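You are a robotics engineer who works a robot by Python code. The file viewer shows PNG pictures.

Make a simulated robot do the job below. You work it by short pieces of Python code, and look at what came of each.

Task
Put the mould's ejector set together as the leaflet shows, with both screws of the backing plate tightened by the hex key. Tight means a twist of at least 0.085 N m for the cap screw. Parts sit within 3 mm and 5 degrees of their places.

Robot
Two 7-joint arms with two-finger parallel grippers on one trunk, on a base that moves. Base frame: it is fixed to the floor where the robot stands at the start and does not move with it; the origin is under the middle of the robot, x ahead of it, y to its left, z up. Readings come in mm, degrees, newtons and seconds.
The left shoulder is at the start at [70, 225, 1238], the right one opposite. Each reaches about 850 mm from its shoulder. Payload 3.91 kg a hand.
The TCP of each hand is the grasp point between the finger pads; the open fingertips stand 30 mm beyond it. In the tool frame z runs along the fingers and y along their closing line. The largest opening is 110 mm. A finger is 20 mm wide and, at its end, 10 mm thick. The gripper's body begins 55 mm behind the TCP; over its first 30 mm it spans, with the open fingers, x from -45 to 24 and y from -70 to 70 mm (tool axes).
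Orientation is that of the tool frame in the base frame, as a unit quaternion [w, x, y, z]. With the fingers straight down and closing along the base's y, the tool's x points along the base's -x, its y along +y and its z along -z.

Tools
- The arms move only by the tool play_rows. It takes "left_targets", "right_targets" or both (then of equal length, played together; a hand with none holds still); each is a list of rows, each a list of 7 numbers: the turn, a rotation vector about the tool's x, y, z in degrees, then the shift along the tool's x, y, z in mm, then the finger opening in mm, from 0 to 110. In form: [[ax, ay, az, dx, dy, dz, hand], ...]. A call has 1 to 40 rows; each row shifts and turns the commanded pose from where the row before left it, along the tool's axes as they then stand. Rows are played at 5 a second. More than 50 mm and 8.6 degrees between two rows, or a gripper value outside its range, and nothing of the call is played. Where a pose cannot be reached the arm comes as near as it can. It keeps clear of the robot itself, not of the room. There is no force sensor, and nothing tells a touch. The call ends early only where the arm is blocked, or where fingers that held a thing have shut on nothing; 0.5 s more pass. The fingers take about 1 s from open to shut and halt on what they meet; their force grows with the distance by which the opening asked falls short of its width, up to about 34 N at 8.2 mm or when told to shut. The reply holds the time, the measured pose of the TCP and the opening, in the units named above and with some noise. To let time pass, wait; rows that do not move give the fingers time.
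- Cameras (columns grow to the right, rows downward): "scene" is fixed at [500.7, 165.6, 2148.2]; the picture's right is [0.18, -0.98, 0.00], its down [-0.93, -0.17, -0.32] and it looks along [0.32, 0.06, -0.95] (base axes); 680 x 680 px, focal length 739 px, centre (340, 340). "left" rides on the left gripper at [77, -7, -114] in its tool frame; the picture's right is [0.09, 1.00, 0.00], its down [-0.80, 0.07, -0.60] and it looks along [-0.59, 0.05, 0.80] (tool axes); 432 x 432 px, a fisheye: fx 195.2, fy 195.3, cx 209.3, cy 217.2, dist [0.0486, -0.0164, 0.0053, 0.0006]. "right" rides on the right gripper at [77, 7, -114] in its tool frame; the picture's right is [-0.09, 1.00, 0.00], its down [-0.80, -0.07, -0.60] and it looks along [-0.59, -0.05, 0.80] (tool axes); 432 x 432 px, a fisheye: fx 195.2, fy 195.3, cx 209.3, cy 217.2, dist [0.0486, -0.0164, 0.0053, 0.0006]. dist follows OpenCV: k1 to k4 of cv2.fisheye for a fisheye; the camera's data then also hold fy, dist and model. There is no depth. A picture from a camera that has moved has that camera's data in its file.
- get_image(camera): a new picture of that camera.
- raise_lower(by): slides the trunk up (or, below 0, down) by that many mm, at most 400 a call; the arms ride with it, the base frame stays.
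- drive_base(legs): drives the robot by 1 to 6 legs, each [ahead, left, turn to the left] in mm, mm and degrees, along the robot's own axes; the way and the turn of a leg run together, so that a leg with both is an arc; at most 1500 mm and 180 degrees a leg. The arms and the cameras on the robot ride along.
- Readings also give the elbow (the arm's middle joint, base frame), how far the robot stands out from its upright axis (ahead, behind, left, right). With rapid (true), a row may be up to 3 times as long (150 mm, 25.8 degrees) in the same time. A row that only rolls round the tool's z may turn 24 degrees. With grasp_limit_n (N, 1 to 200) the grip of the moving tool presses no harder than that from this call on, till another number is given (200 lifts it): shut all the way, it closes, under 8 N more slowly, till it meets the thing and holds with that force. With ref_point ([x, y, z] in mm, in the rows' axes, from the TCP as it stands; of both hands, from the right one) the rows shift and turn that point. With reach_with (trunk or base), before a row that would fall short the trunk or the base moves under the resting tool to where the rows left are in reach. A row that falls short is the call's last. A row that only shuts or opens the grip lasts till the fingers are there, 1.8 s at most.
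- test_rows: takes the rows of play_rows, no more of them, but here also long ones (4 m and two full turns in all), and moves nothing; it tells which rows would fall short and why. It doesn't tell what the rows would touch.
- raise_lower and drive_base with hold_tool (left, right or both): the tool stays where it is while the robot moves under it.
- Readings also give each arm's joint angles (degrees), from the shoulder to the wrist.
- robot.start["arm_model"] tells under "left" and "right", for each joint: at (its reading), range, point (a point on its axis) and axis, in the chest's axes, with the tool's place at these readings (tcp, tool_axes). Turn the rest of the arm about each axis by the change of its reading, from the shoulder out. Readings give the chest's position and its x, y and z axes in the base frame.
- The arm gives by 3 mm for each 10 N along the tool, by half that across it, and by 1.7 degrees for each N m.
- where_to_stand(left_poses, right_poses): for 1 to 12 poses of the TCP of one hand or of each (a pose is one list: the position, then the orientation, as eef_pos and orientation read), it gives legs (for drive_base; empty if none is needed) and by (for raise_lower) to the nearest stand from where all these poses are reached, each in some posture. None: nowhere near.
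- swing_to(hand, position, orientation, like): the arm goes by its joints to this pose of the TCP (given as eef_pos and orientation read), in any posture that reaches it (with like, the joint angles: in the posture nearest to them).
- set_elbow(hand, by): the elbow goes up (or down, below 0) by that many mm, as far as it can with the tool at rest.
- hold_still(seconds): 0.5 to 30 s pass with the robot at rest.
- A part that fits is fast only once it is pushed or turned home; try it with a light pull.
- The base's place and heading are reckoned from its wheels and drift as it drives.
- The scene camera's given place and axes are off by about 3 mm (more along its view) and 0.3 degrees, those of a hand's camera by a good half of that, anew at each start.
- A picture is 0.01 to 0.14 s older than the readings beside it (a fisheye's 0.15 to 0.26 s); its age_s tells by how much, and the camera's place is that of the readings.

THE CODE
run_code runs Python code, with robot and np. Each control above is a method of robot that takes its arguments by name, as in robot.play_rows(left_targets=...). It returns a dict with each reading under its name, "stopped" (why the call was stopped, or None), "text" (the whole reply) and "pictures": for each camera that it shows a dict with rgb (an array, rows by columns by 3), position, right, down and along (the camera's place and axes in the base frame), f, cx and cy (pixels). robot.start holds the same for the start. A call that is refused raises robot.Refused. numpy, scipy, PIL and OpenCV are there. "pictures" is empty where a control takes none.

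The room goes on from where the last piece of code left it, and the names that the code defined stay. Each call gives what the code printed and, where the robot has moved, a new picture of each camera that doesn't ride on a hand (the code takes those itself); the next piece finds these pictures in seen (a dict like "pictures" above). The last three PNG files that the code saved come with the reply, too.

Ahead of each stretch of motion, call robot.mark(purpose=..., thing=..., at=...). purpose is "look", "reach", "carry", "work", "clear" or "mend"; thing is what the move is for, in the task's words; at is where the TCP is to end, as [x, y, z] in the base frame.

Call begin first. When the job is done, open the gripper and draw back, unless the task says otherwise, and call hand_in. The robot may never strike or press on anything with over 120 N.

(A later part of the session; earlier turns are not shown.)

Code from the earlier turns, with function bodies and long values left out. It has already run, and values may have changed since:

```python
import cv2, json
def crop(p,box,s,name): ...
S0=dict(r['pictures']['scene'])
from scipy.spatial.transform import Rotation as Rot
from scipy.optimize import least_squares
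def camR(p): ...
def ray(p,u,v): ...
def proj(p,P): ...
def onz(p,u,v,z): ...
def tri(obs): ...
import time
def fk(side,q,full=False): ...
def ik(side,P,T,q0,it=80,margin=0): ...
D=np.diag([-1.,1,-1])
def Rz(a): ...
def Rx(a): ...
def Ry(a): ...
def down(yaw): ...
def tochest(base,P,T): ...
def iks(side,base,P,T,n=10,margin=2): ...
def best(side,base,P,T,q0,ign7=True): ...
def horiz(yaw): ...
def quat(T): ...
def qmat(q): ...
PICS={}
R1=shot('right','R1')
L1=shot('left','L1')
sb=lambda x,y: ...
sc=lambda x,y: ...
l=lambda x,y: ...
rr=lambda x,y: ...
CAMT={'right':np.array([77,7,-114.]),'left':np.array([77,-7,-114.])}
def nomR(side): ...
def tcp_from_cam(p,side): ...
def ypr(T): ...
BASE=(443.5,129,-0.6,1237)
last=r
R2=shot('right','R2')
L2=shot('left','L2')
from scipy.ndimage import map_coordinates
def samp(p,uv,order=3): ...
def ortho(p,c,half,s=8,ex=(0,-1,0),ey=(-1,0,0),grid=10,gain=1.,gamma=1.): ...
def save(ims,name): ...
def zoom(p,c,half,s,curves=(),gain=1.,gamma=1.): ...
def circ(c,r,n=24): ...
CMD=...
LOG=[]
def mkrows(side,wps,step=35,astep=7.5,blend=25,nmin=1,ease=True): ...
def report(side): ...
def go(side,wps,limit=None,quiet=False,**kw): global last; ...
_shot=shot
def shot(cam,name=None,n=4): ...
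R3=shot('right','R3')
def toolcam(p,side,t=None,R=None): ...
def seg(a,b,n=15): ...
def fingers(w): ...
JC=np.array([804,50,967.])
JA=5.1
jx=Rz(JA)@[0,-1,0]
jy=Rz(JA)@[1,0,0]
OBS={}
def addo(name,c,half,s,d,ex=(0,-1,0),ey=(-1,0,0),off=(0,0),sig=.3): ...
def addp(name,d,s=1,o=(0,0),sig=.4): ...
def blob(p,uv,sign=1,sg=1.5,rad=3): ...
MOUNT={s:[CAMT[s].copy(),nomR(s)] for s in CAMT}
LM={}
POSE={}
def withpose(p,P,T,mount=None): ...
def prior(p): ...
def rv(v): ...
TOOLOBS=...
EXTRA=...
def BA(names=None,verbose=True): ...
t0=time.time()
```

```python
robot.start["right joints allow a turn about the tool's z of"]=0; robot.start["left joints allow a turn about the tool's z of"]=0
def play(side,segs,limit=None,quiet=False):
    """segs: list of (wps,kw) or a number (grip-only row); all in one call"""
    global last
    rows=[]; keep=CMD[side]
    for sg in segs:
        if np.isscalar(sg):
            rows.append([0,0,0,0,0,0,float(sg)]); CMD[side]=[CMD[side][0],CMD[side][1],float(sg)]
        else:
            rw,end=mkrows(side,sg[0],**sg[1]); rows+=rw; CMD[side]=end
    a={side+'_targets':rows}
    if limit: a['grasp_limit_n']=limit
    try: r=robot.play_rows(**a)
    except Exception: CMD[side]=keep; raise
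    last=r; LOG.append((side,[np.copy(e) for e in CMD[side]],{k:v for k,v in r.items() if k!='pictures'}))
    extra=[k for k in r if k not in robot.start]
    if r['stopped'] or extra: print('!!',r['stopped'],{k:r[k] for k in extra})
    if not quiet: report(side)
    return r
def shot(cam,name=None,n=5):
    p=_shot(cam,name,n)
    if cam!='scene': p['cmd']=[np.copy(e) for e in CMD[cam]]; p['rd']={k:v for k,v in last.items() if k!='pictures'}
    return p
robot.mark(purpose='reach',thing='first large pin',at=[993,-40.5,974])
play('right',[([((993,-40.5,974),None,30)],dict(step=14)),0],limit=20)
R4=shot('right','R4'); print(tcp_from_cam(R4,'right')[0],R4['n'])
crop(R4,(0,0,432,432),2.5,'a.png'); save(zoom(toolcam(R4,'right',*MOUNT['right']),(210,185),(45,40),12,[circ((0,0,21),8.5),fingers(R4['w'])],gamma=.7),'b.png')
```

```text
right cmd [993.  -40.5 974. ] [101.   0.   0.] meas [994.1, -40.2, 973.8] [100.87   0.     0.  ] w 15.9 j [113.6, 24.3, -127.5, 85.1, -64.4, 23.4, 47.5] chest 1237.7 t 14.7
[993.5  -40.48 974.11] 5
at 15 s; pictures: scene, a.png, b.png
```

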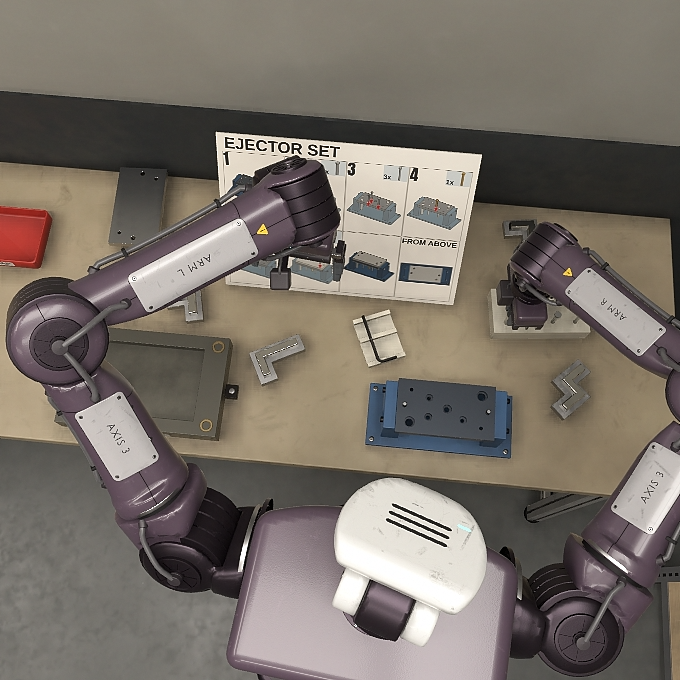

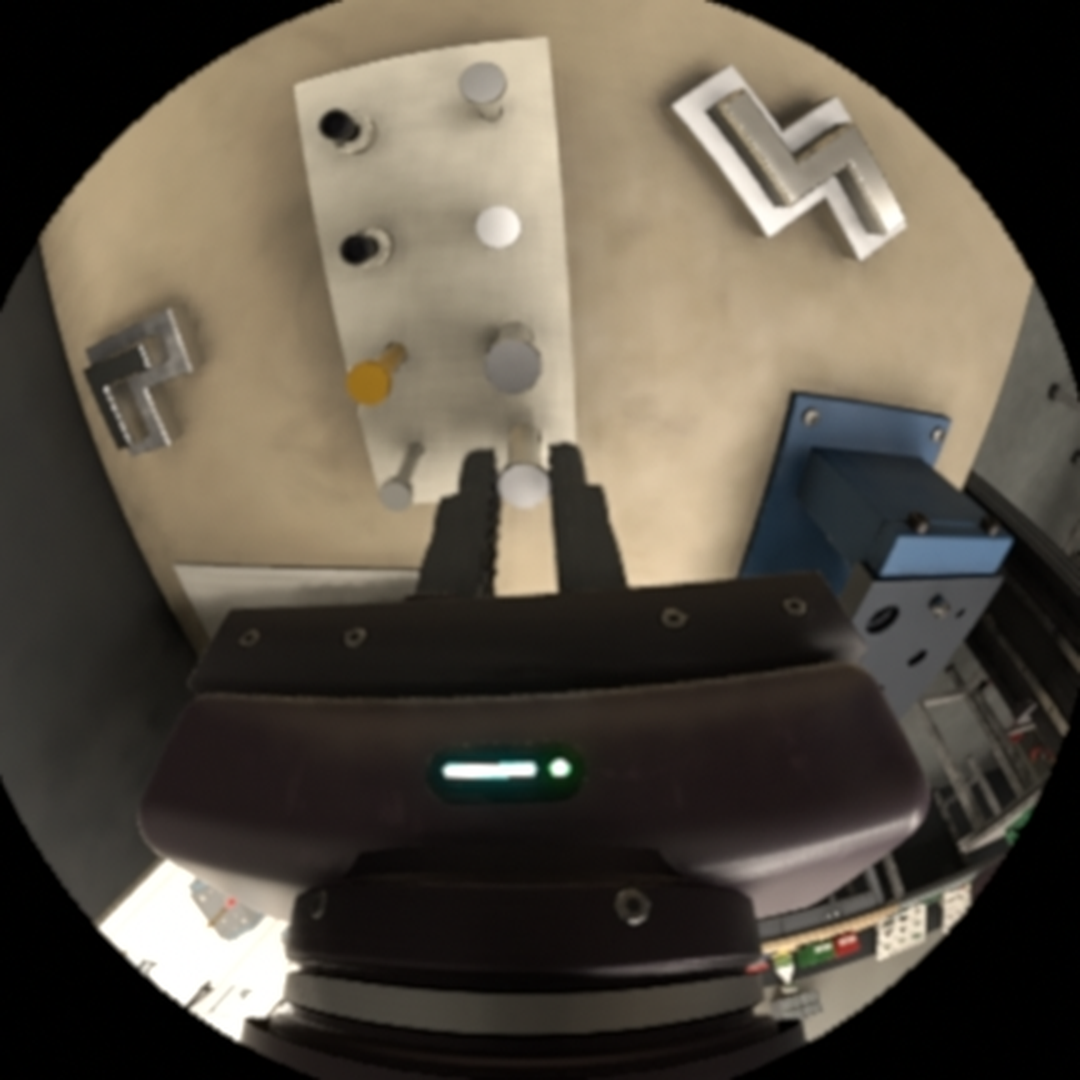

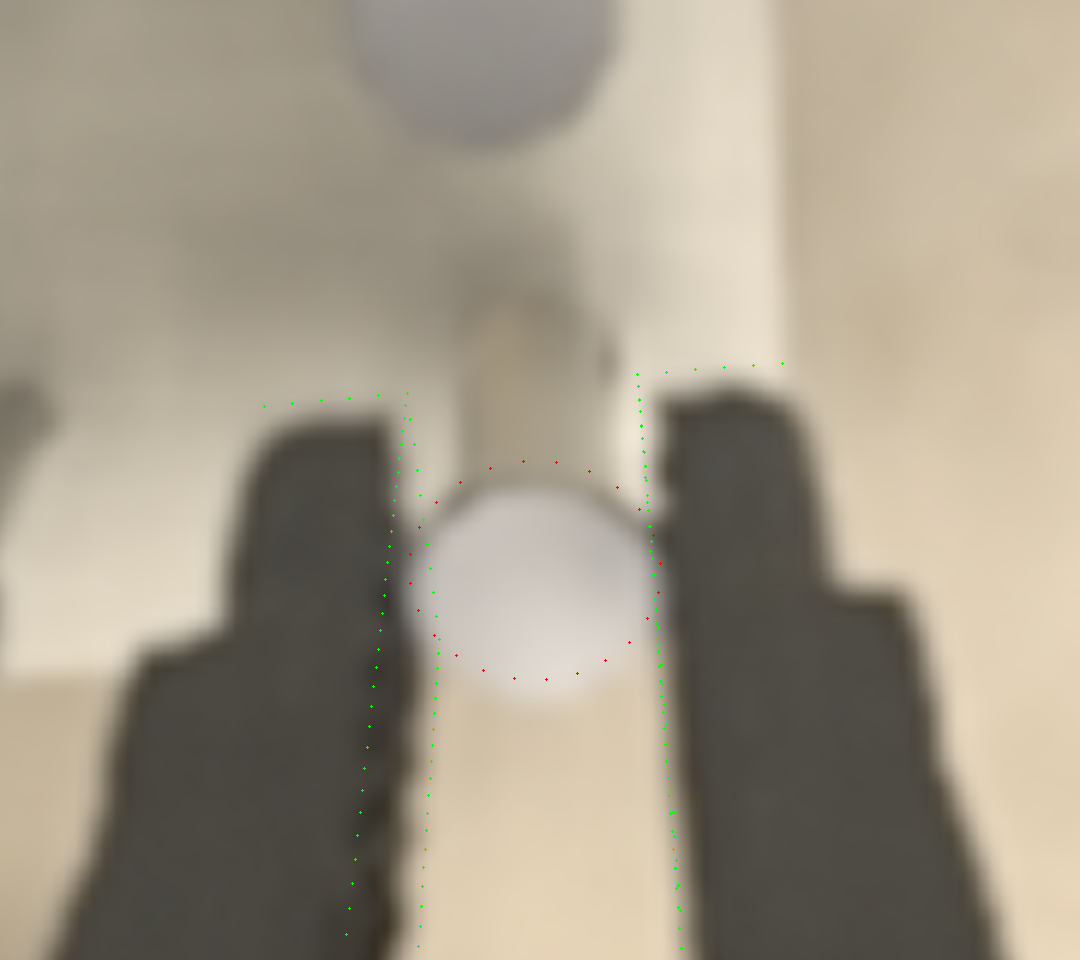

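```python
def jigframe():
    c=(LM['sA']+LM['sB'])/2; d=LM['sB']-LM['sA']; a=np.degrees(np.arctan2(d[1],d[0])-np.arctan2(-54,116))
    return c,Rz(a)
JH=dict(B1=(-58,-27),B2=(58,27),H1=(-28,16),H2=(-28,-16),H3=(28,-16),C=(2,0),sA=(-58,27),sB=(58,-27),dA=(-68,0),dB=(68,0))
def J(u,v=None,w=0):
    if isinstance(u,str): w=0 if v is None else v; u,v=JH[u]
    c,R=jigframe(); return c+R@[u,v,w]
h=J('B2'); print(h)
robot.mark(purpose='carry',thing='first large pin',at=[h[0],h[1],1005])
go('right',[((993,-40.5,1075),None,None),((h[0],h[1],1078),down(140),None)],step=30,blend=45)
R5=shot('right','R5'); print(tcp_from_cam(R5,'right')[0],R5['n']); L5=shot('left','L5')
crop(R5,(0,0,432,432),2.5,'a.png'); save(zoom(toolcam(R5,'right',*MOUNT['right']),(210,170),(45,40),12,[circ((0,0,19),8.5),circ((0,0,79),6)],gamma=.7),'b.png')
save(zoom(L5,proj(L5,h+[0,0,30]),45,10,gamma=.7),'c.png')
```

```text
[835.97  -4.91 972.53]
!! stopped in row 8 (right hand): the held thing left the tool; the commanded pose is now the measured one {'stopped in row 8 (right hand)': 'the held thing left the tool; the commanded pose is now the measured one'}
right cmd [ 835.97   -4.91 1078.  ] [140.   0.   0.] meas [891.8, -17.2, 1076.8] [126.25   0.41  -0.21] w 10.1 j [131.3, 32.5, -121.2, 110.7, -71.5, 28.7, 36.6] chest 1239.0 t 16.6
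[ 891.91  -17.54 1077.62] 1
at 17 s; pictures: scene, a.png, b.png, c.png
```

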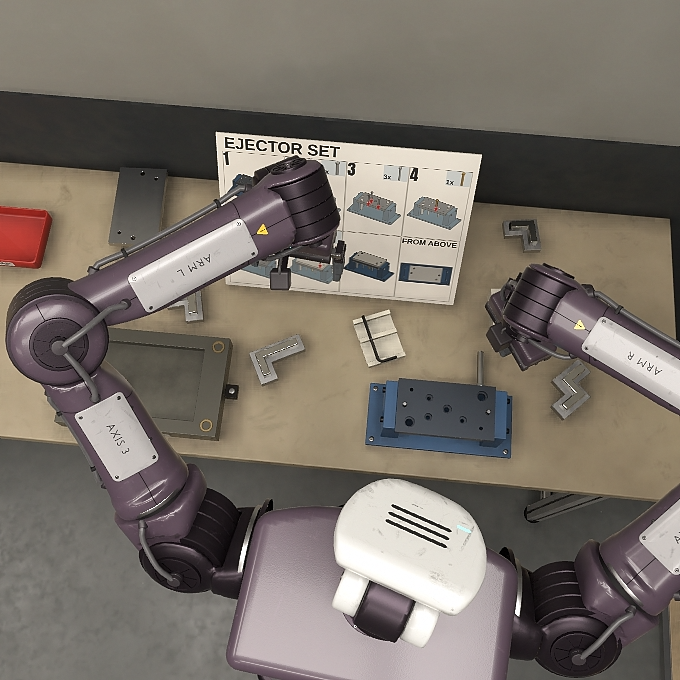

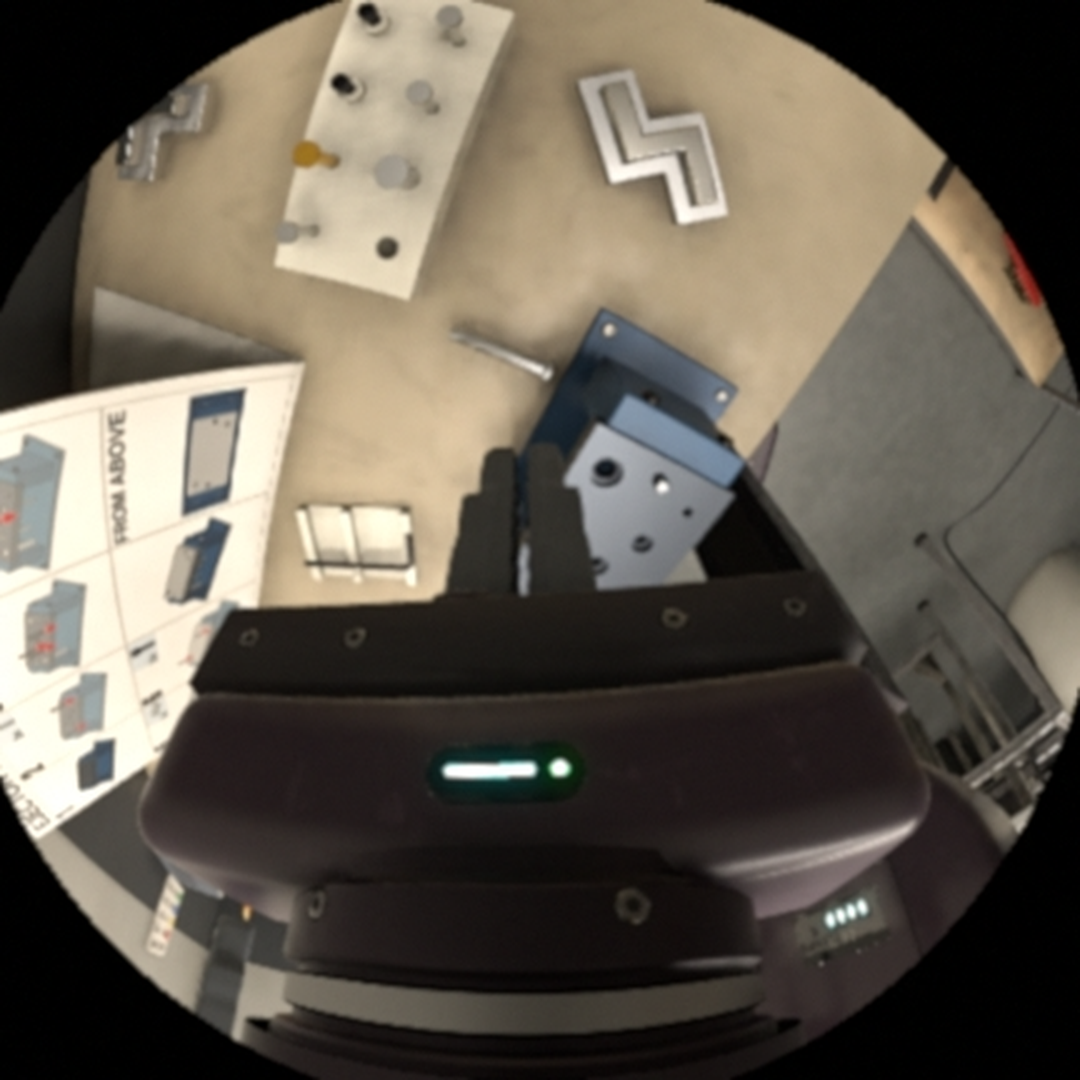

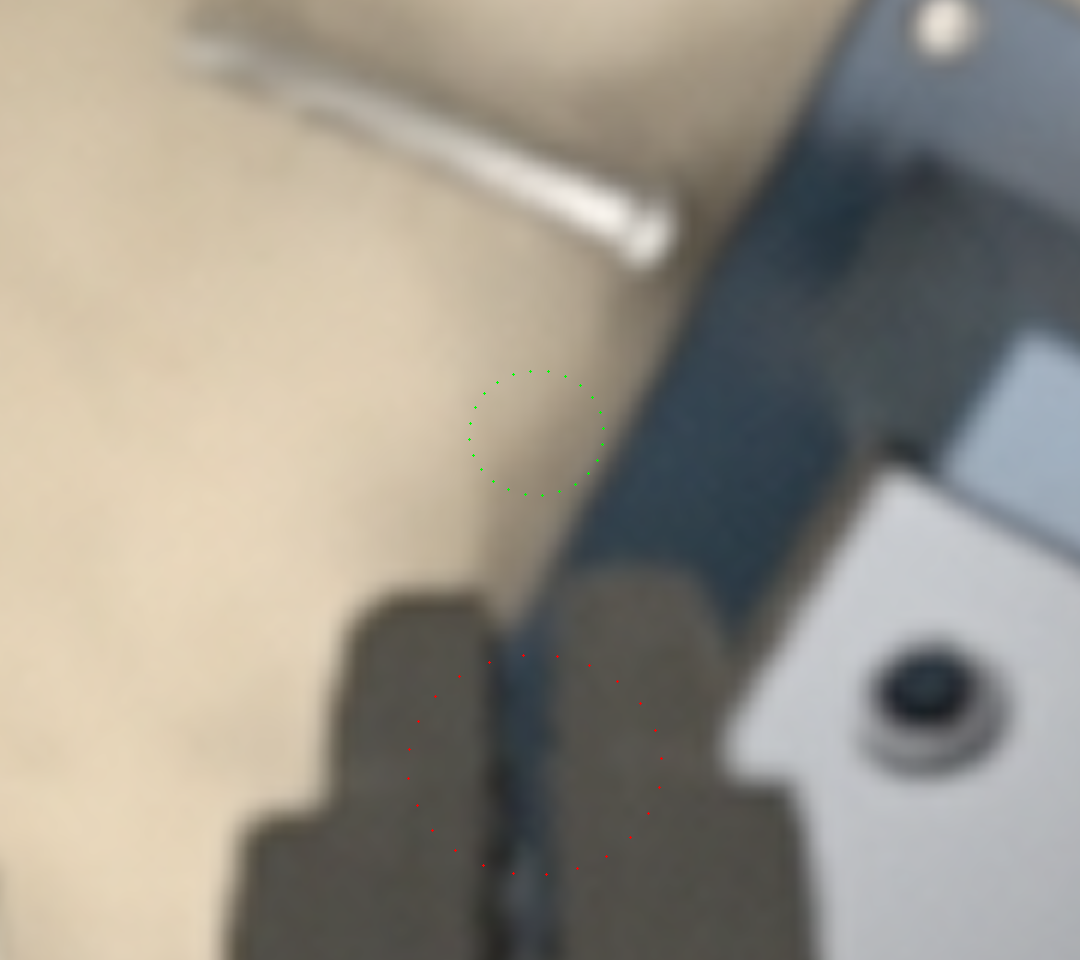

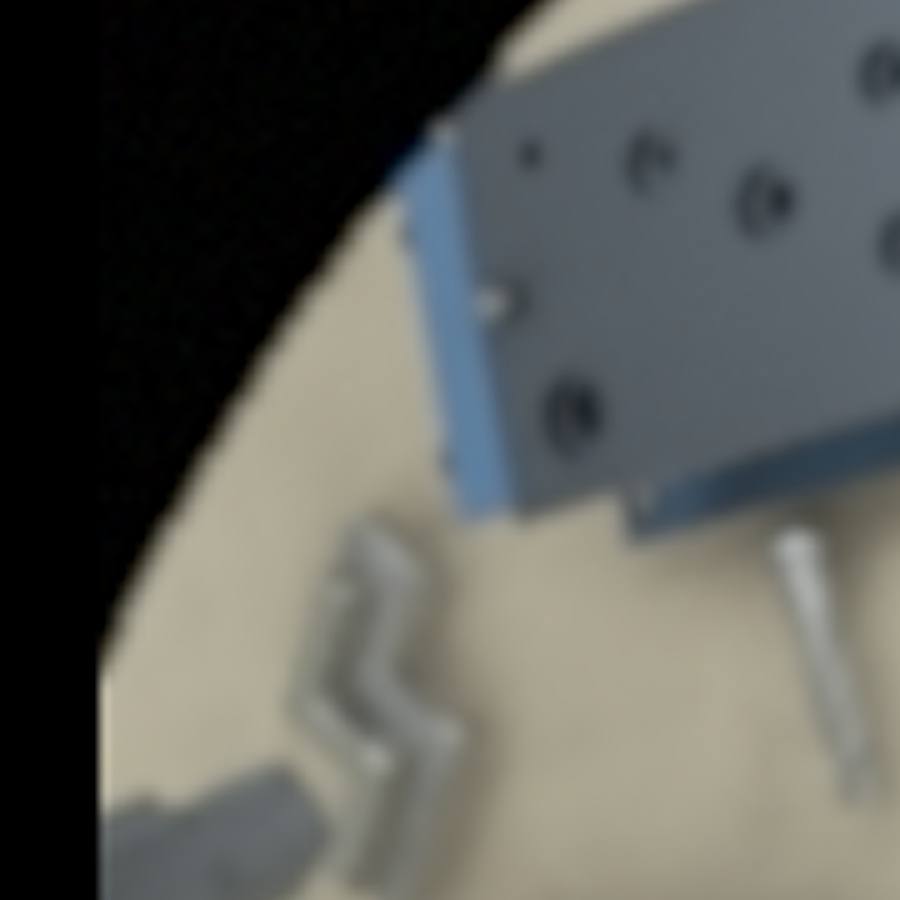

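```python
print(last['text'])
CMD['right']=[np.array([891.85,-17.4,1077.2]),qmat(last['right_orientation']),0.]
R6=shot('right','R6'); P,T=tcp_from_cam(R6,'right'); print(P,ypr(T),R6['n']); L6=shot('left','L6'); S6=shot('scene','S6')
R6c=withpose(R6,*prior(R6)); L6c=withpose(L6,*prior(L6)); S6c=withpose(S6,POSE['S0']['tcp'],POSE['S0']['T'])
save([ortho(p,(910,-20,892),(45,70),5.5) for p in (R6c,L6c,S6c)],'a.png')
save(zoom(R6c,(200,115),(110,115),5,[np.array(list(LM.values()))]),'b.png')
save([zoom(L2,(58,172),35,10),zoom(L6,(58,172),35,10)],'c.png')
```

```text
clock: 16.6
left_eef_pos: [919.6, 312.8, 1191.6]
left_orientation: [-0.001, 0.006, 1.0, 0.0]
left_grip_width: 109.8
left_joint angles: [144.0, 31.6, -124.8, 97.6, -83.8, 43.1, 144.2]
left_elbow: [681.4, 493.4, 1445.7]
right_eef_pos: [891.8, -17.2, 1076.8]
right_orientation: [0.0, 0.892, -0.452, 0.004]
right_grip_width: 10.1
right_joint angles: [131.3, 32.5, -121.2, 110.7, -71.5, 28.7, 36.6]
right_elbow: [710.6, -245.4, 1401.6]
right joints allow a turn about the tool's z of: [140.0, -220.0]
trunk travel left (down, up): [-734.0, 206.0]
robot x, y, heading: [443.5, 129.0, -0.6]
stands out: [527.0, 265.0, 448.0, 447.0]
chest position: [446.6, 127.5, 1239.0]
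chest axes: [[0.9999, -0.0105, -0.0031], [0.0105, 0.9999, -0.0002], [0.0031, 0.0001, 1.0]]
stopped in row 8 (right hand): the held thing left the tool; the commanded pose is now the measured one
[ 893.04  -17.69 1076.45] [126.43   0.57  -0.09] 4
at 17 s; pictures: a.png, b.png, c.png
```

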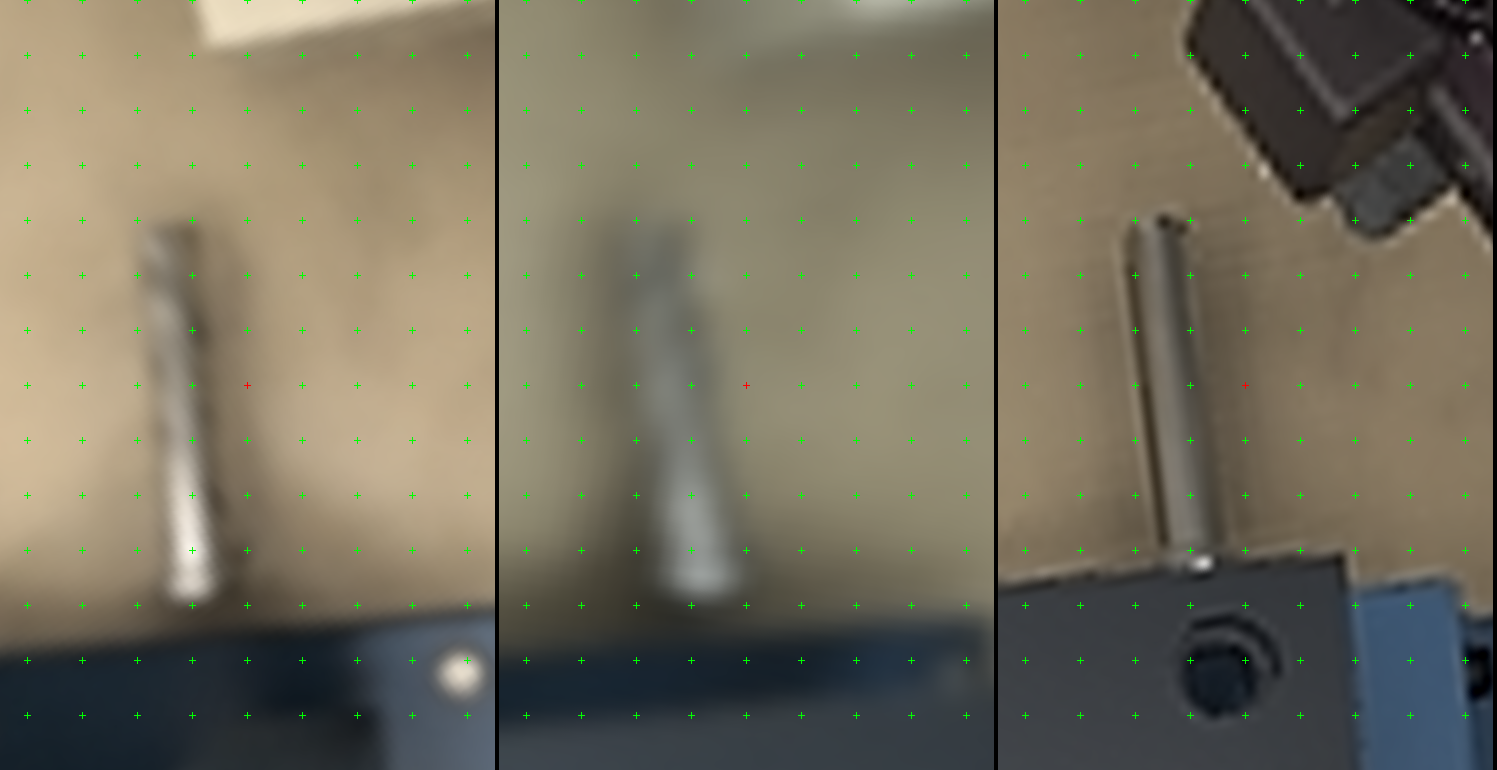

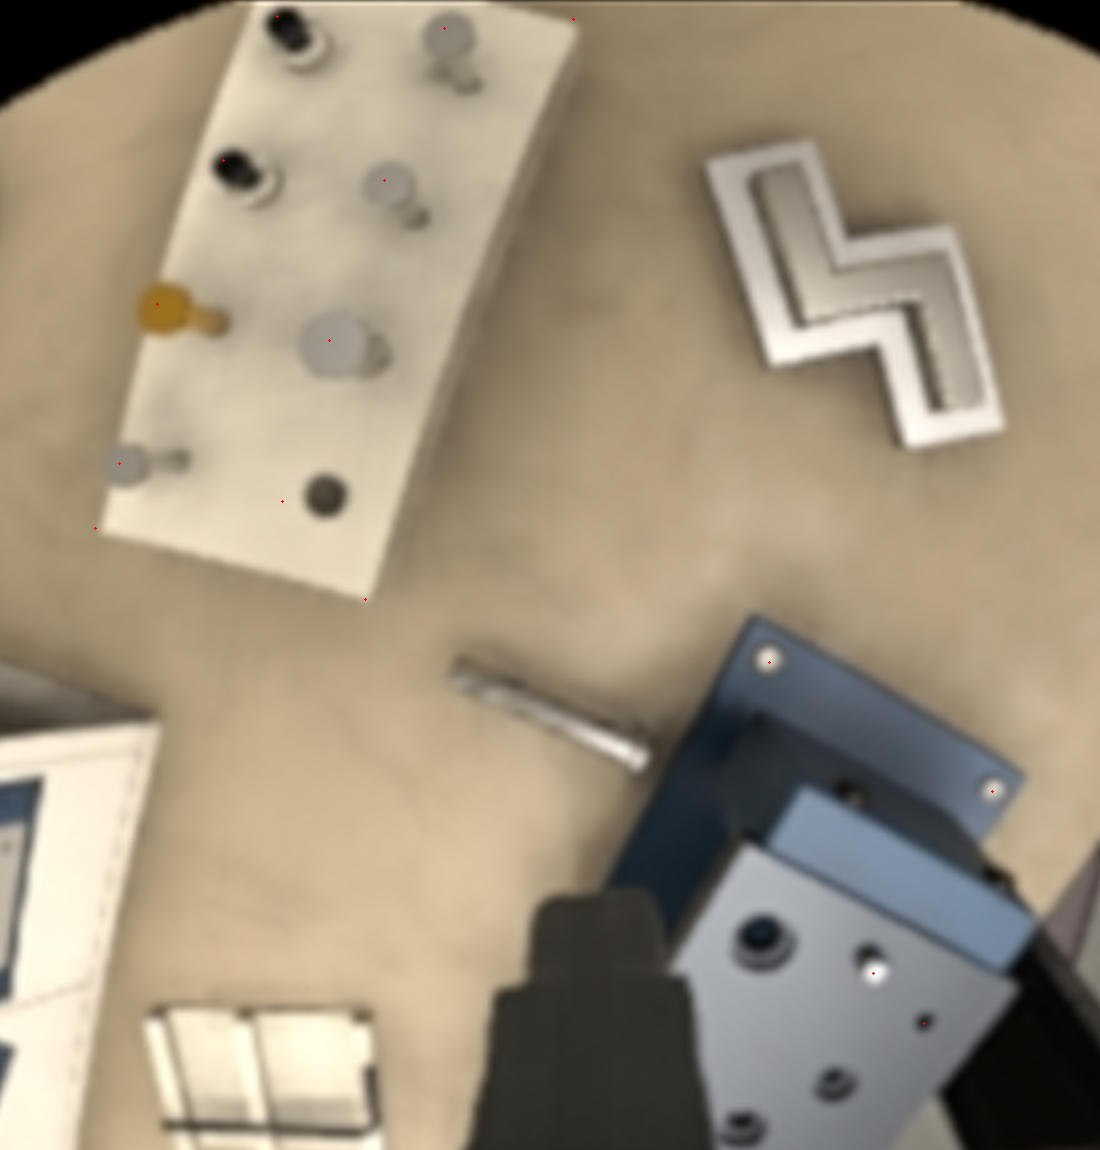

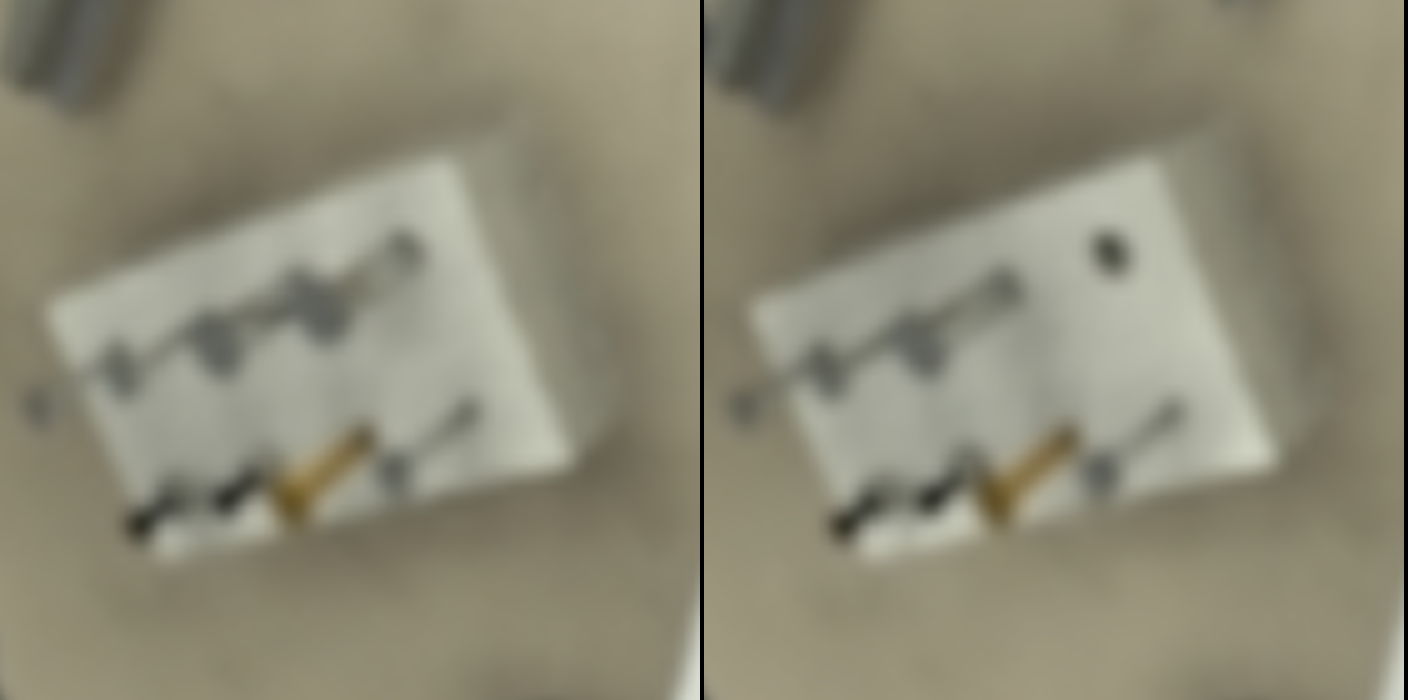

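```python
def lin(p):
    if 'lin' not in PICSX.setdefault(id(p['rgb']),{}):
        from scipy.ndimage import spline_filter
        im=(p['flt'] if 'flt' in p else p['rgb'].astype(np.float32))/255.
        g=2.2 if p['cam']!='scene' else 1.0
        PICSX[id(p['rgb'])]['lin']=[spline_filter(im[...,c].astype(float)**g,3) for c in range(3)]; PICSX[id(p['rgb'])]['keep']=p['rgb']
    return PICSX[id(p['rgb'])]['lin']
PICSX={}
def slin(p,uv):
    L=lin(p); sh=uv.shape[:-1]; m=uv.reshape(-1,2)-.5
    return np.stack([map_coordinates(L[c],[m[:,1],m[:,0]],order=3,prefilter=False,mode='nearest') for c in range(3)],-1).reshape(sh+(3,))
def disc(p,c,r,rng_=3.,mode='blue'):
    """best centre of a disc of radius r at height c[2]"""
    t=np.linspace(0,2*np.pi,36,endpoint=False); e=np.stack([np.cos(t),np.sin(t),0*t],-1); c=np.array(c,float)
    for R_,st in ((rng_,.5),(.5,.08)):
        a=np.arange(-R_,R_+1e-6,st); G=np.stack(np.meshgrid(a,a,[0.]),-1).reshape(-1,1,3)+c
        I=slin(p,proj(p,G+e*(r-.7))); O_=slin(p,proj(p,G+e*(r+.7)))
        if mode=='blue':
            f=lambda v:v[...,2]/np.maximum(v[...,0],1e-3); sc=np.abs((f(I)-f(O_)).mean(1))
        else: sc=np.sqrt(np.linalg.norm(I-O_,axis=-1)).mean(1)
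        c=G[sc.argmax(),0]
    return c
def cam(n): 
    p=PICS[n]
    return withpose(p,POSE[n]['tcp'],POSE[n]['T']) if n in POSE else (withpose(p,POSE['S0']['tcp'],POSE['S0']['T']) if p['cam']=='scene' else withpose(p,*prior(p)))
RAD=dict(P1=8.5,P2=8.5,E1=6,E2=6,E3=6,BR=7)
for n in ('R2','R3','R4','R6'):
    p=cam(n)
    for k,r_ in RAD.items():
        if k=='P1' and n in('R4','R6'): continue
        c=disc(p,LM[k],r_); uv=proj(p,c)
        print(n,k,(c-LM[k])[:2],(uv-OBS[n][k][0]) if k in OBS.get(n,{}) else '')
        if n in ('R4','R6'): addp(n,{k:uv},sig=.3)
for n in ('R4','R6'):
    p=cam(n)
    addp(n,{k:blob(p,proj(p,LM[k])) for k in ('bBR','bTR','dB')},sig=.6)
    addp(n,{'sB':blob(p,proj(p,LM['sB']),-1,1.2,2)},sig=.3)
addp('R6',dict(rTL=(101,532),rBL=(371,600),rBR=(579,26),S1=(231,165),S2=(286,25)),5,(90,0),.4)
addp('R4',dict(rTR=(295,86),rBR=(548,38),S1=(354,249),S2=(334,123)),2.5,sig=.5)
BA()
save([ortho(cam(n),(930,-170,881),(170,200),2.1,grid=20) for n in ('R6','R1')],'a.png')
save([ortho(cam(n),(950,20,881),(80,110),4.5) for n in ('R6','L6')],'b.png')
```

```text
R2 P1 [0.56 0.64] [-0.2   0.48]
R2 P2 [0.56 0.06] [-0.59 -0.01]
R2 E1 [0.32 0.22] [-0.36  0.09]
R2 E2 [0.4  1.56] [-0.46  0.89]
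R2 E3 [ 1.64 -2.36] [-1.11 -1.59]
R2 BR [-0.36 -0.02] [ 0.27 -0.06]
R3 P1 [0.22 0.22] [-0.41  0.16]
R3 P2 [0.32 0.06] [-0.32  0.12]
R3 E1 [0.14 0.06] [-0.1   0.03]
R3 E2 [ 0.4  -0.02] [-0.51 -0.01]
R3 E3 [1.48 1.64] [-1.65  1.69]
R3 BR [-0.44 -0.28] [ 0.34 -0.2 ]
R4 P2 [0.9  0.56] 
R4 E1 [0.06 0.56] 
R4 E2 [0.56 0.48] 
R4 E3 [ 0.64 -0.18] 
R4 BR [-0.76 -0.26] 
R6 P2 [-0.68 -0.18] 
R6 E1 [-0.36  1.24] 
R6 E2 [0.06 2.06] 
R6 E3 [-1.6   2.14] 
R6 BR [-2.02  0.32] 
mount R [ 0.63  0.3  -0.92  0.19  0.06  0.01] [0.74 0.41 1.11 0.12 0.11 0.13]
mount L [ 0.26 -0.22 -0.34  0.03  0.12 -0.02] [0.87 0.5  1.18 0.15 0.15 0.13]
R3 [ 0.05  0.26 -0.38 -0.01 -0.06 -0.01] tcp [992.71 -37.74 999.46] rms 0.23 {}
R2 [ 0.24  0.49 -0.48  0.05  0.02 -0.06] tcp [ 940.15  -49.07 1109.86] rms 0.24 {'dB': [-1.0, -0.4]}
R1 [-0.33  0.11  0.29  0.    0.02  0.09] tcp [ 820.55 -105.67 1260.99] rms 0.38 {'bBL': [-1.3, -1.0]}
L2 [-0.04 -0.25  0.02 -0.01  0.05  0.01] tcp [ 920.95  313.88 1190.82] rms 0.20 {}
S0 [-2.78 -3.71 -3.46  0.3   0.18  0.1 ] tcp [ 497.92  161.89 2144.74] rms 0.30 {'bBL': [-0.8, -1.5]}
R4 [-0.12 -0.47 -0.06  0.02  0.02  0.05] tcp [993.41 -40.86 973.91] rms 0.40 {'dB': [1.1, 0.9]}
R6 [ 0.21 -0.12  0.66 -0.02 -0.09 -0.08] tcp [ 892.44  -17.55 1077.48] rms 0.49 {'E1': [0.7, 0.1], 'E2': [1.2, -0.3], 'E3': [0.2, -1.3], 'S2': [-0.9, -0.3]}
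P1 [993.09 -39.32 950.02] [0.43 0.61 1.26]
P2 [1000.97  -78.46  950.02] [0.42 0.61 1.26]
E1 [1008.29 -117.54  949.45] [0.45 0.64 1.28]
E2 [1016.14 -156.86  949.45] [0.5  0.72 1.28]
E3 [1036.73  -30.59  949.4 ] [0.49 0.66 1.27]
BR [1043.53  -70.27  949.94] [0.54 0.66 1.42]
S1 [1051.88 -109.26  935.67] [0.66 0.69 1.69]
S2 [1059.26 -148.48  935.67] [0.72 0.79 1.69]
rTL [1051.66   -2.39  912.9 ] [0.66 0.8  1.69]
rBR [1001.04 -185.07  913.15] [0.58 0.83 1.76]
bBR [767.47 -66.52 886.54] [0.87 0.75 1.59]
bTR [856.11 -58.5  885.22] [0.99 0.77 2.1 ]
dB [809.24 -16.34 976.42] [0.52 0.61 1.24]
sB [781.4   -9.43 968.47] [0.52 0.6  1.21]
rTR [1084.94 -169.63  909.27] [1.84 1.21 4.  ]
rBL [968.73 -18.73 913.88] [0.56 0.65 1.74]
sA [824.4  111.02 968.45] [0.6  0.6  1.23]
dA [796.84 118.52 977.5 ] [0.62 0.68 1.47]
bBL [747.17 163.6  894.15] [1.24 1.19 3.42]
bTL [834.99 170.06 887.51] [1.18 1.18 4.4 ]
at 17 s; pictures: a.png, b.png
```

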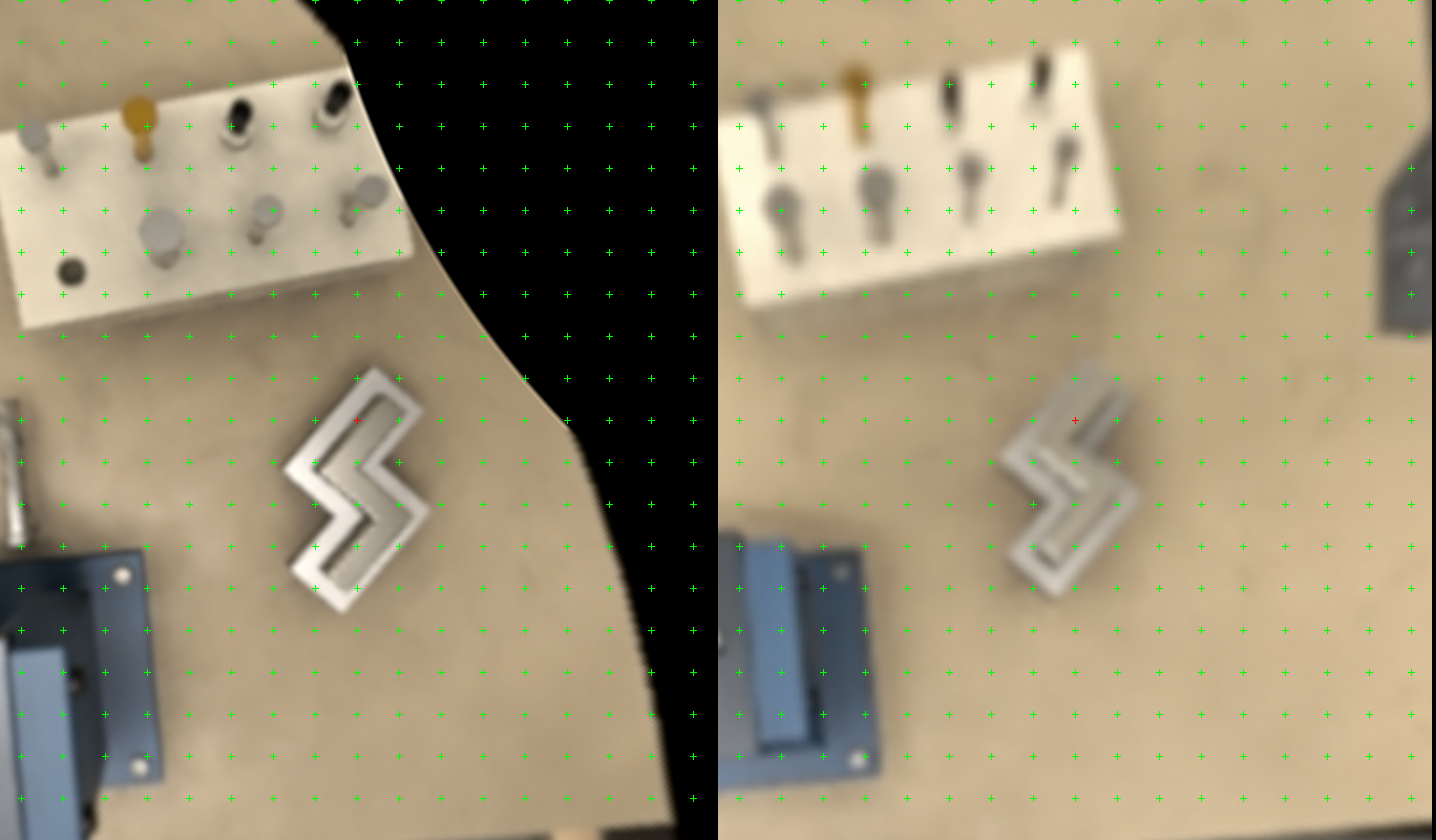

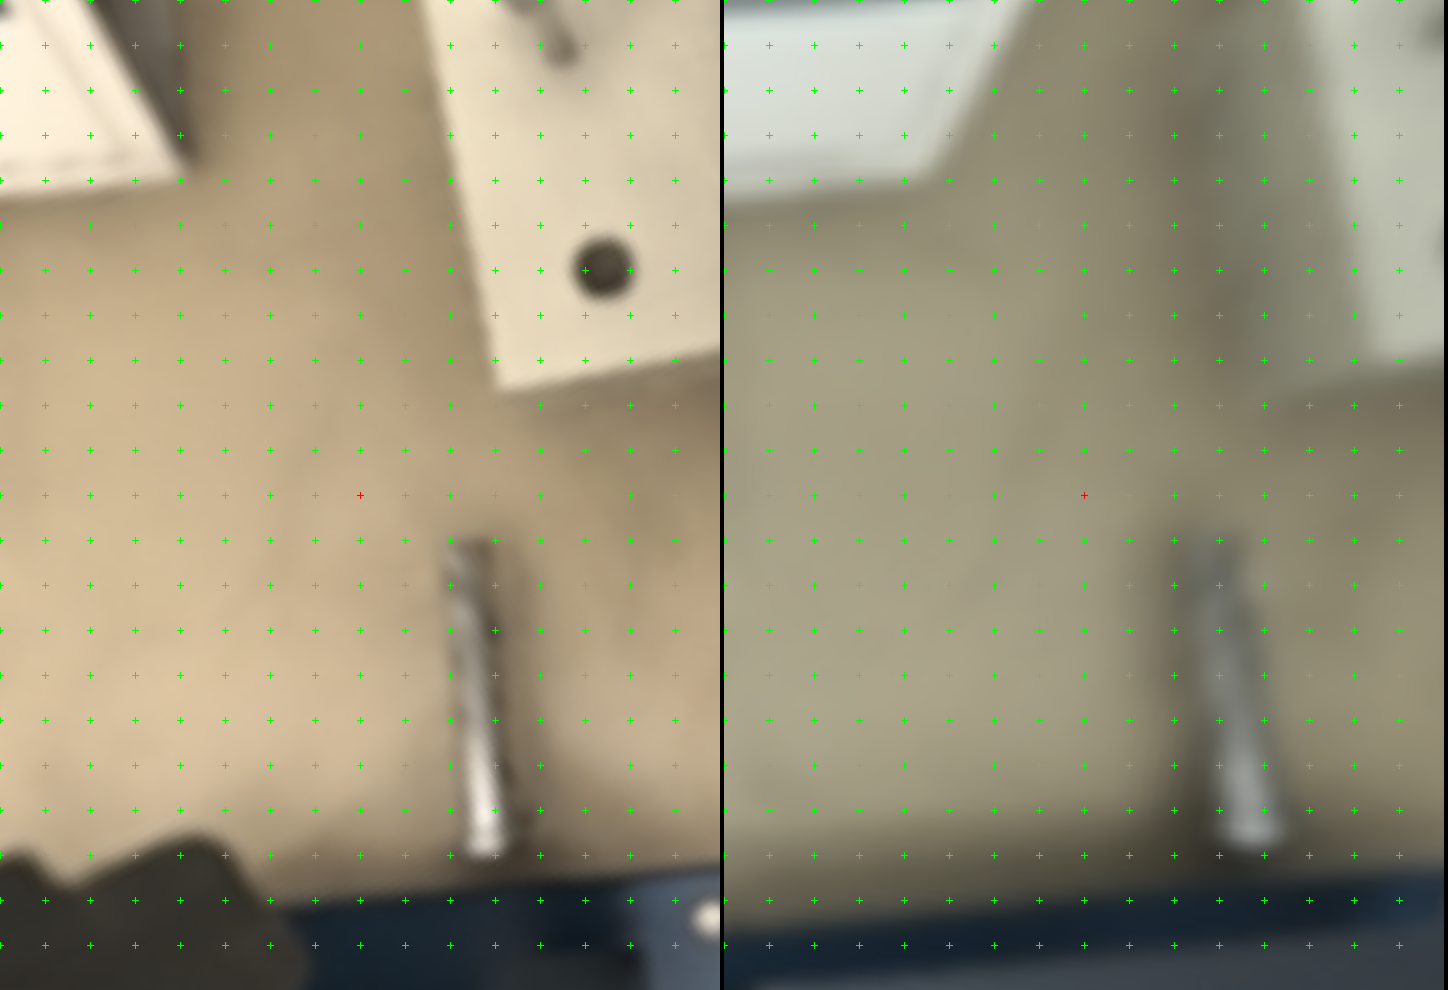

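```python
def orthof(p,c,half,s=1):
    hx,hy=half; a=(np.arange(int(2*hx*s))+.5)/s-hx; b=(np.arange(int(2*hy*s))+.5)/s-hy
    A,B=np.meshgrid(a,b); P=np.array(c,float)+A[...,None]*np.array([0,-1,0])+B[...,None]*np.array([-1,0,0])
    uv=proj(p,P).astype(np.float32)-.5; src=(p['flt'] if 'flt' in p else p['rgb']).astype(np.float32).mean(2)
    im=np.log(cv2.remap(src,uv[...,0],uv[...,1],cv2.INTER_CUBIC)+5); return cv2.GaussianBlur(im,(0,0),1.5*s)-cv2.GaussianBlur(im,(0,0),4*s)
for c,half,prs in [((790,-150),(45,40),[('R1','R6'),('R1','R2'),('R6','R4'),('R1','R4'),('S0','R4'),('R6','R3')]),((920,-75),(45,35),[('R1','R3'),('R6','R4'),('R1','R4'),('S0','R4'),('S0','R6')]),((930,60),(45,60),[('R6','L2'),('R6','S0')])]:
    for a,b in prs:
        zs=np.arange(860,900,.5); v=[np.corrcoef(orthof(cam(a),(*c,z),half)[6:-6,6:-6].ravel(),orthof(cam(b),(*c,z),half)[6:-6,6:-6].ravel())[0,1] for z in zs]
        print(c,a,b,zs[np.argmax(v)],round(max(v),2))
save([ortho(cam(n),(905,-8,887),(20,45),12,gamma=1.3) for n in ('R6','L6','S6')],'a.png')
```

```text
(790, -150) R1 R6 879.5 0.7
(790, -150) R1 R2 880.5 0.71
(790, -150) R6 R4 860.0 0.09
(790, -150) R1 R4 880.0 0.08
(790, -150) S0 R4 879.0 0.07
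(790, -150) R6 R3 880.0 0.68
(920, -75) R1 R3 879.5 0.64
(920, -75) R6 R4 880.0 0.88
(920, -75) R1 R4 879.5 0.63
(920, -75) S0 R4 879.0 0.61
(920, -75) S0 R6 878.0 0.66
(930, 60) R6 L2 899.5 0.51
(930, 60) R6 S0 874.5 0.56
at 17 s; pictures: a.png
```

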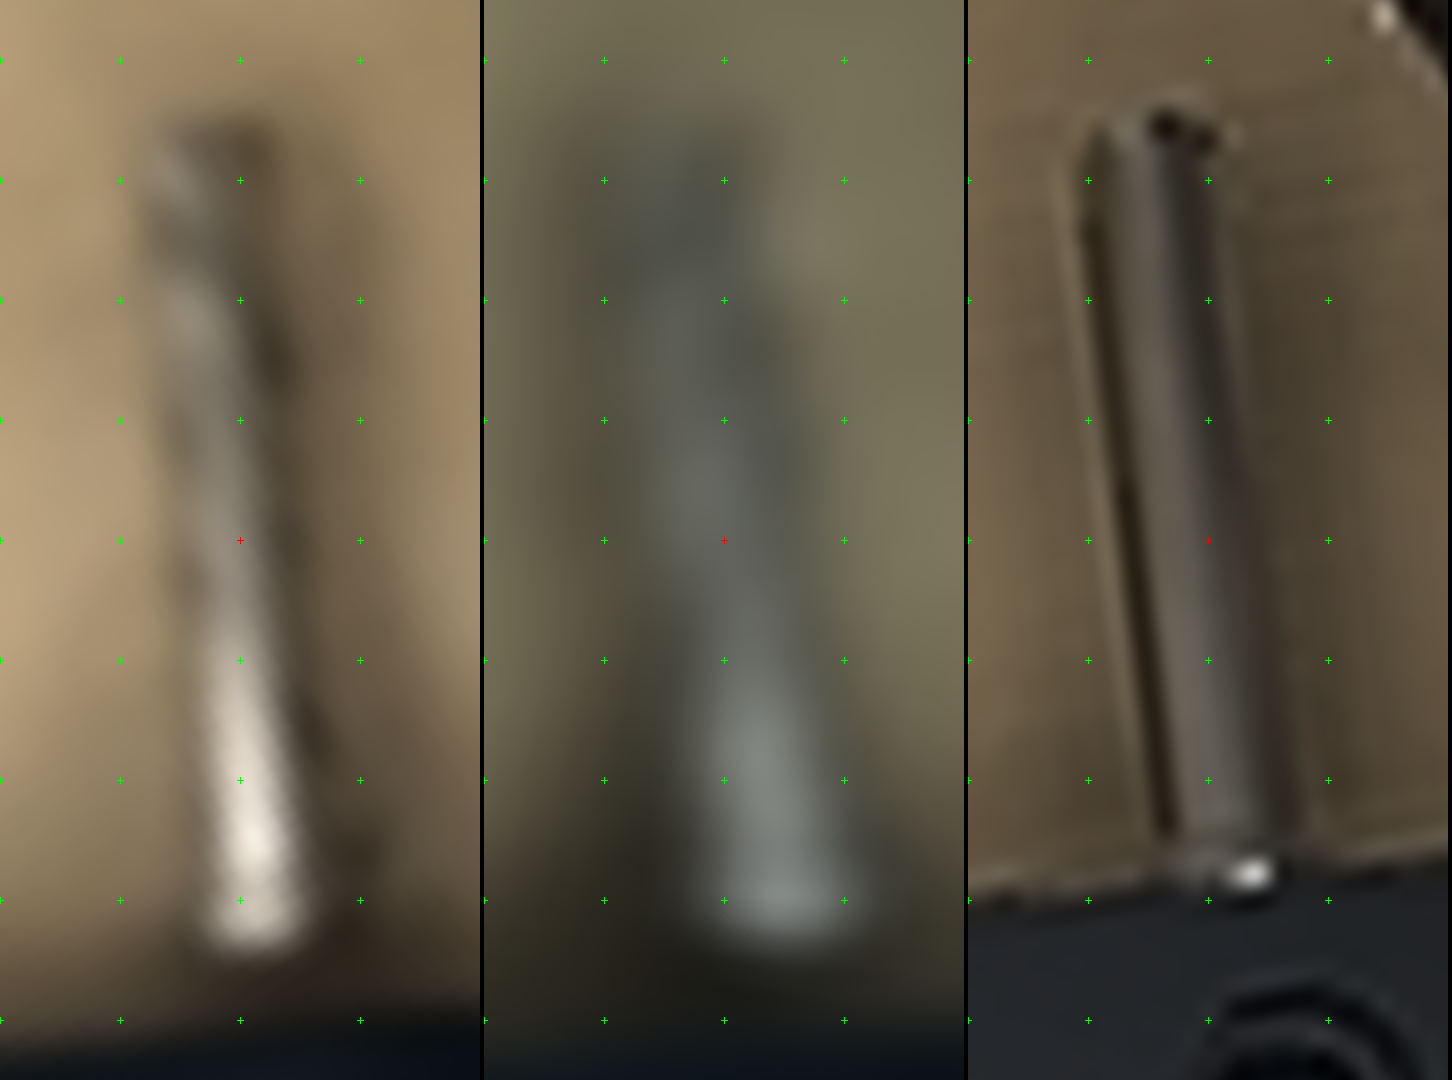

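```python
CMD['right']=[POSE['R6']['tcp'].copy()-[0,0,.4],POSE['R6']['T'].copy(),0.]
def tilt(yaw,t): return Rz(yaw)@Ry(-t)@D
Tg=tilt(6,8); G=np.array([905,-7.7,887.2]); Pg=G-Tg[:,2]*25.7
Ti=tilt(82,79.8); h=J('B2'); Pi=h+[0,0,14]-Ti[:,2]*25.7
def test(side,wps):
    P,T,g=CMD[side]; rows=[]
    for Pn,Tn in wps:
        Pn=np.array(Pn,float); rows.append([float(v) for v in np.r_[np.degrees(Rot.from_matrix(T.T@Tn).as_rotvec()),T.T@(Pn-P),g]]); P,T=Pn,Tn
    print(robot.test_rows(**{side+'_targets':rows})['text'])
W=[(Pg+[0,0,35],Tg),(Pg,Tg),(Pg+[0,0,110],Tg),(Pi+[20,-40,70],Ti),(Pi+[0,0,35],Ti),(Pi,Ti)]
test('right',W)
q=np.array(last['right_joint angles'])
for P,T in W:
    q,m,e=best('right',BASE,P,T,q); print(P,q,m,e)
```

```text
every row is in reach
[901.44  -8.07 947.65] [ 112.   33. -123.  112.  -62.    3.  159.] 22 0.0
[901.44  -8.07 912.65] [ 106.   33. -122.  109.  -61.   -2.  157.] 23 0.0
[ 901.44   -8.07 1022.65] [ 126.   33. -125.  115.  -63.   14.  162.] 21 0.0
[ 851.64  -69.5  1057.01] [ 38.  90. -61. 117. -10.  52.  59.] 27 0.0
[ 831.64  -29.5  1022.01] [  5.  84. -31. 120. -15.  44.  52.] 24 0.0
[831.64 -29.5  987.01] [ -7.  70. -15. 115. -35.  42.  38.] 29 0.0
at 17 s; pictures: scene
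```

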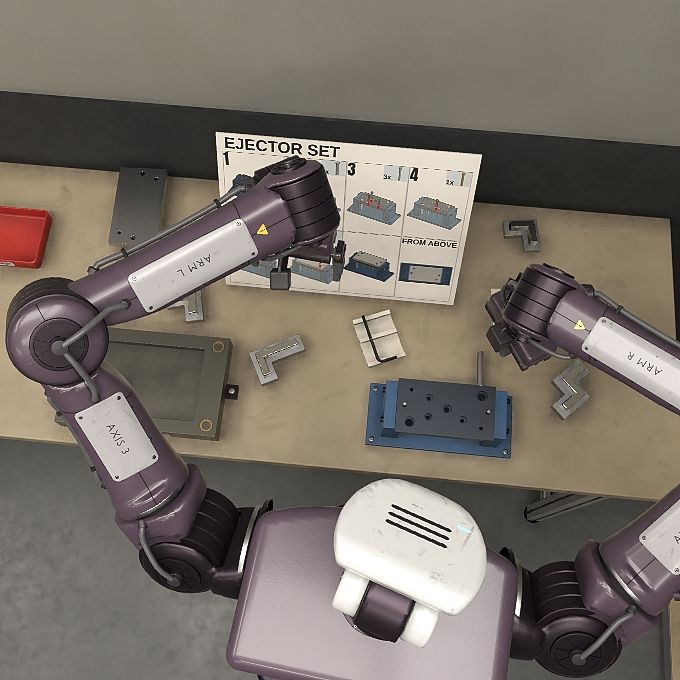

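```python
robot.mark(purpose='mend',thing='fallen large pin',at=Pg.tolist())
go('right',[(Pg+[3,0,32],Tg,38)],astep=8.4)
R7=shot('right','R7'); print(tcp_from_cam(R7,'right')[0],R7['n'])
L7=shot('left','L7')
crop(R7,(0,0,432,432),2.5,'a.png'); save(ortho(cam('R7'),(905,-8,887),(40,50),10),'b.png'); crop(L7,(0,20,200,220),5,'c.png')
```

```text
right cmd [904.44  -8.07 944.65] [ 6. -8.  0.] meas [905.0, -8.6, 945.3] [ 6.2  -7.93  0.15] w 37.3 j [106.6, 35.7, -115.9, 111.1, -67.1, -0.6, 157.0] chest 1237.4 t 20.9
[903.22  -7.23 947.16] 4
at 21 s; pictures: scene, a.png, b.png, c.png
```

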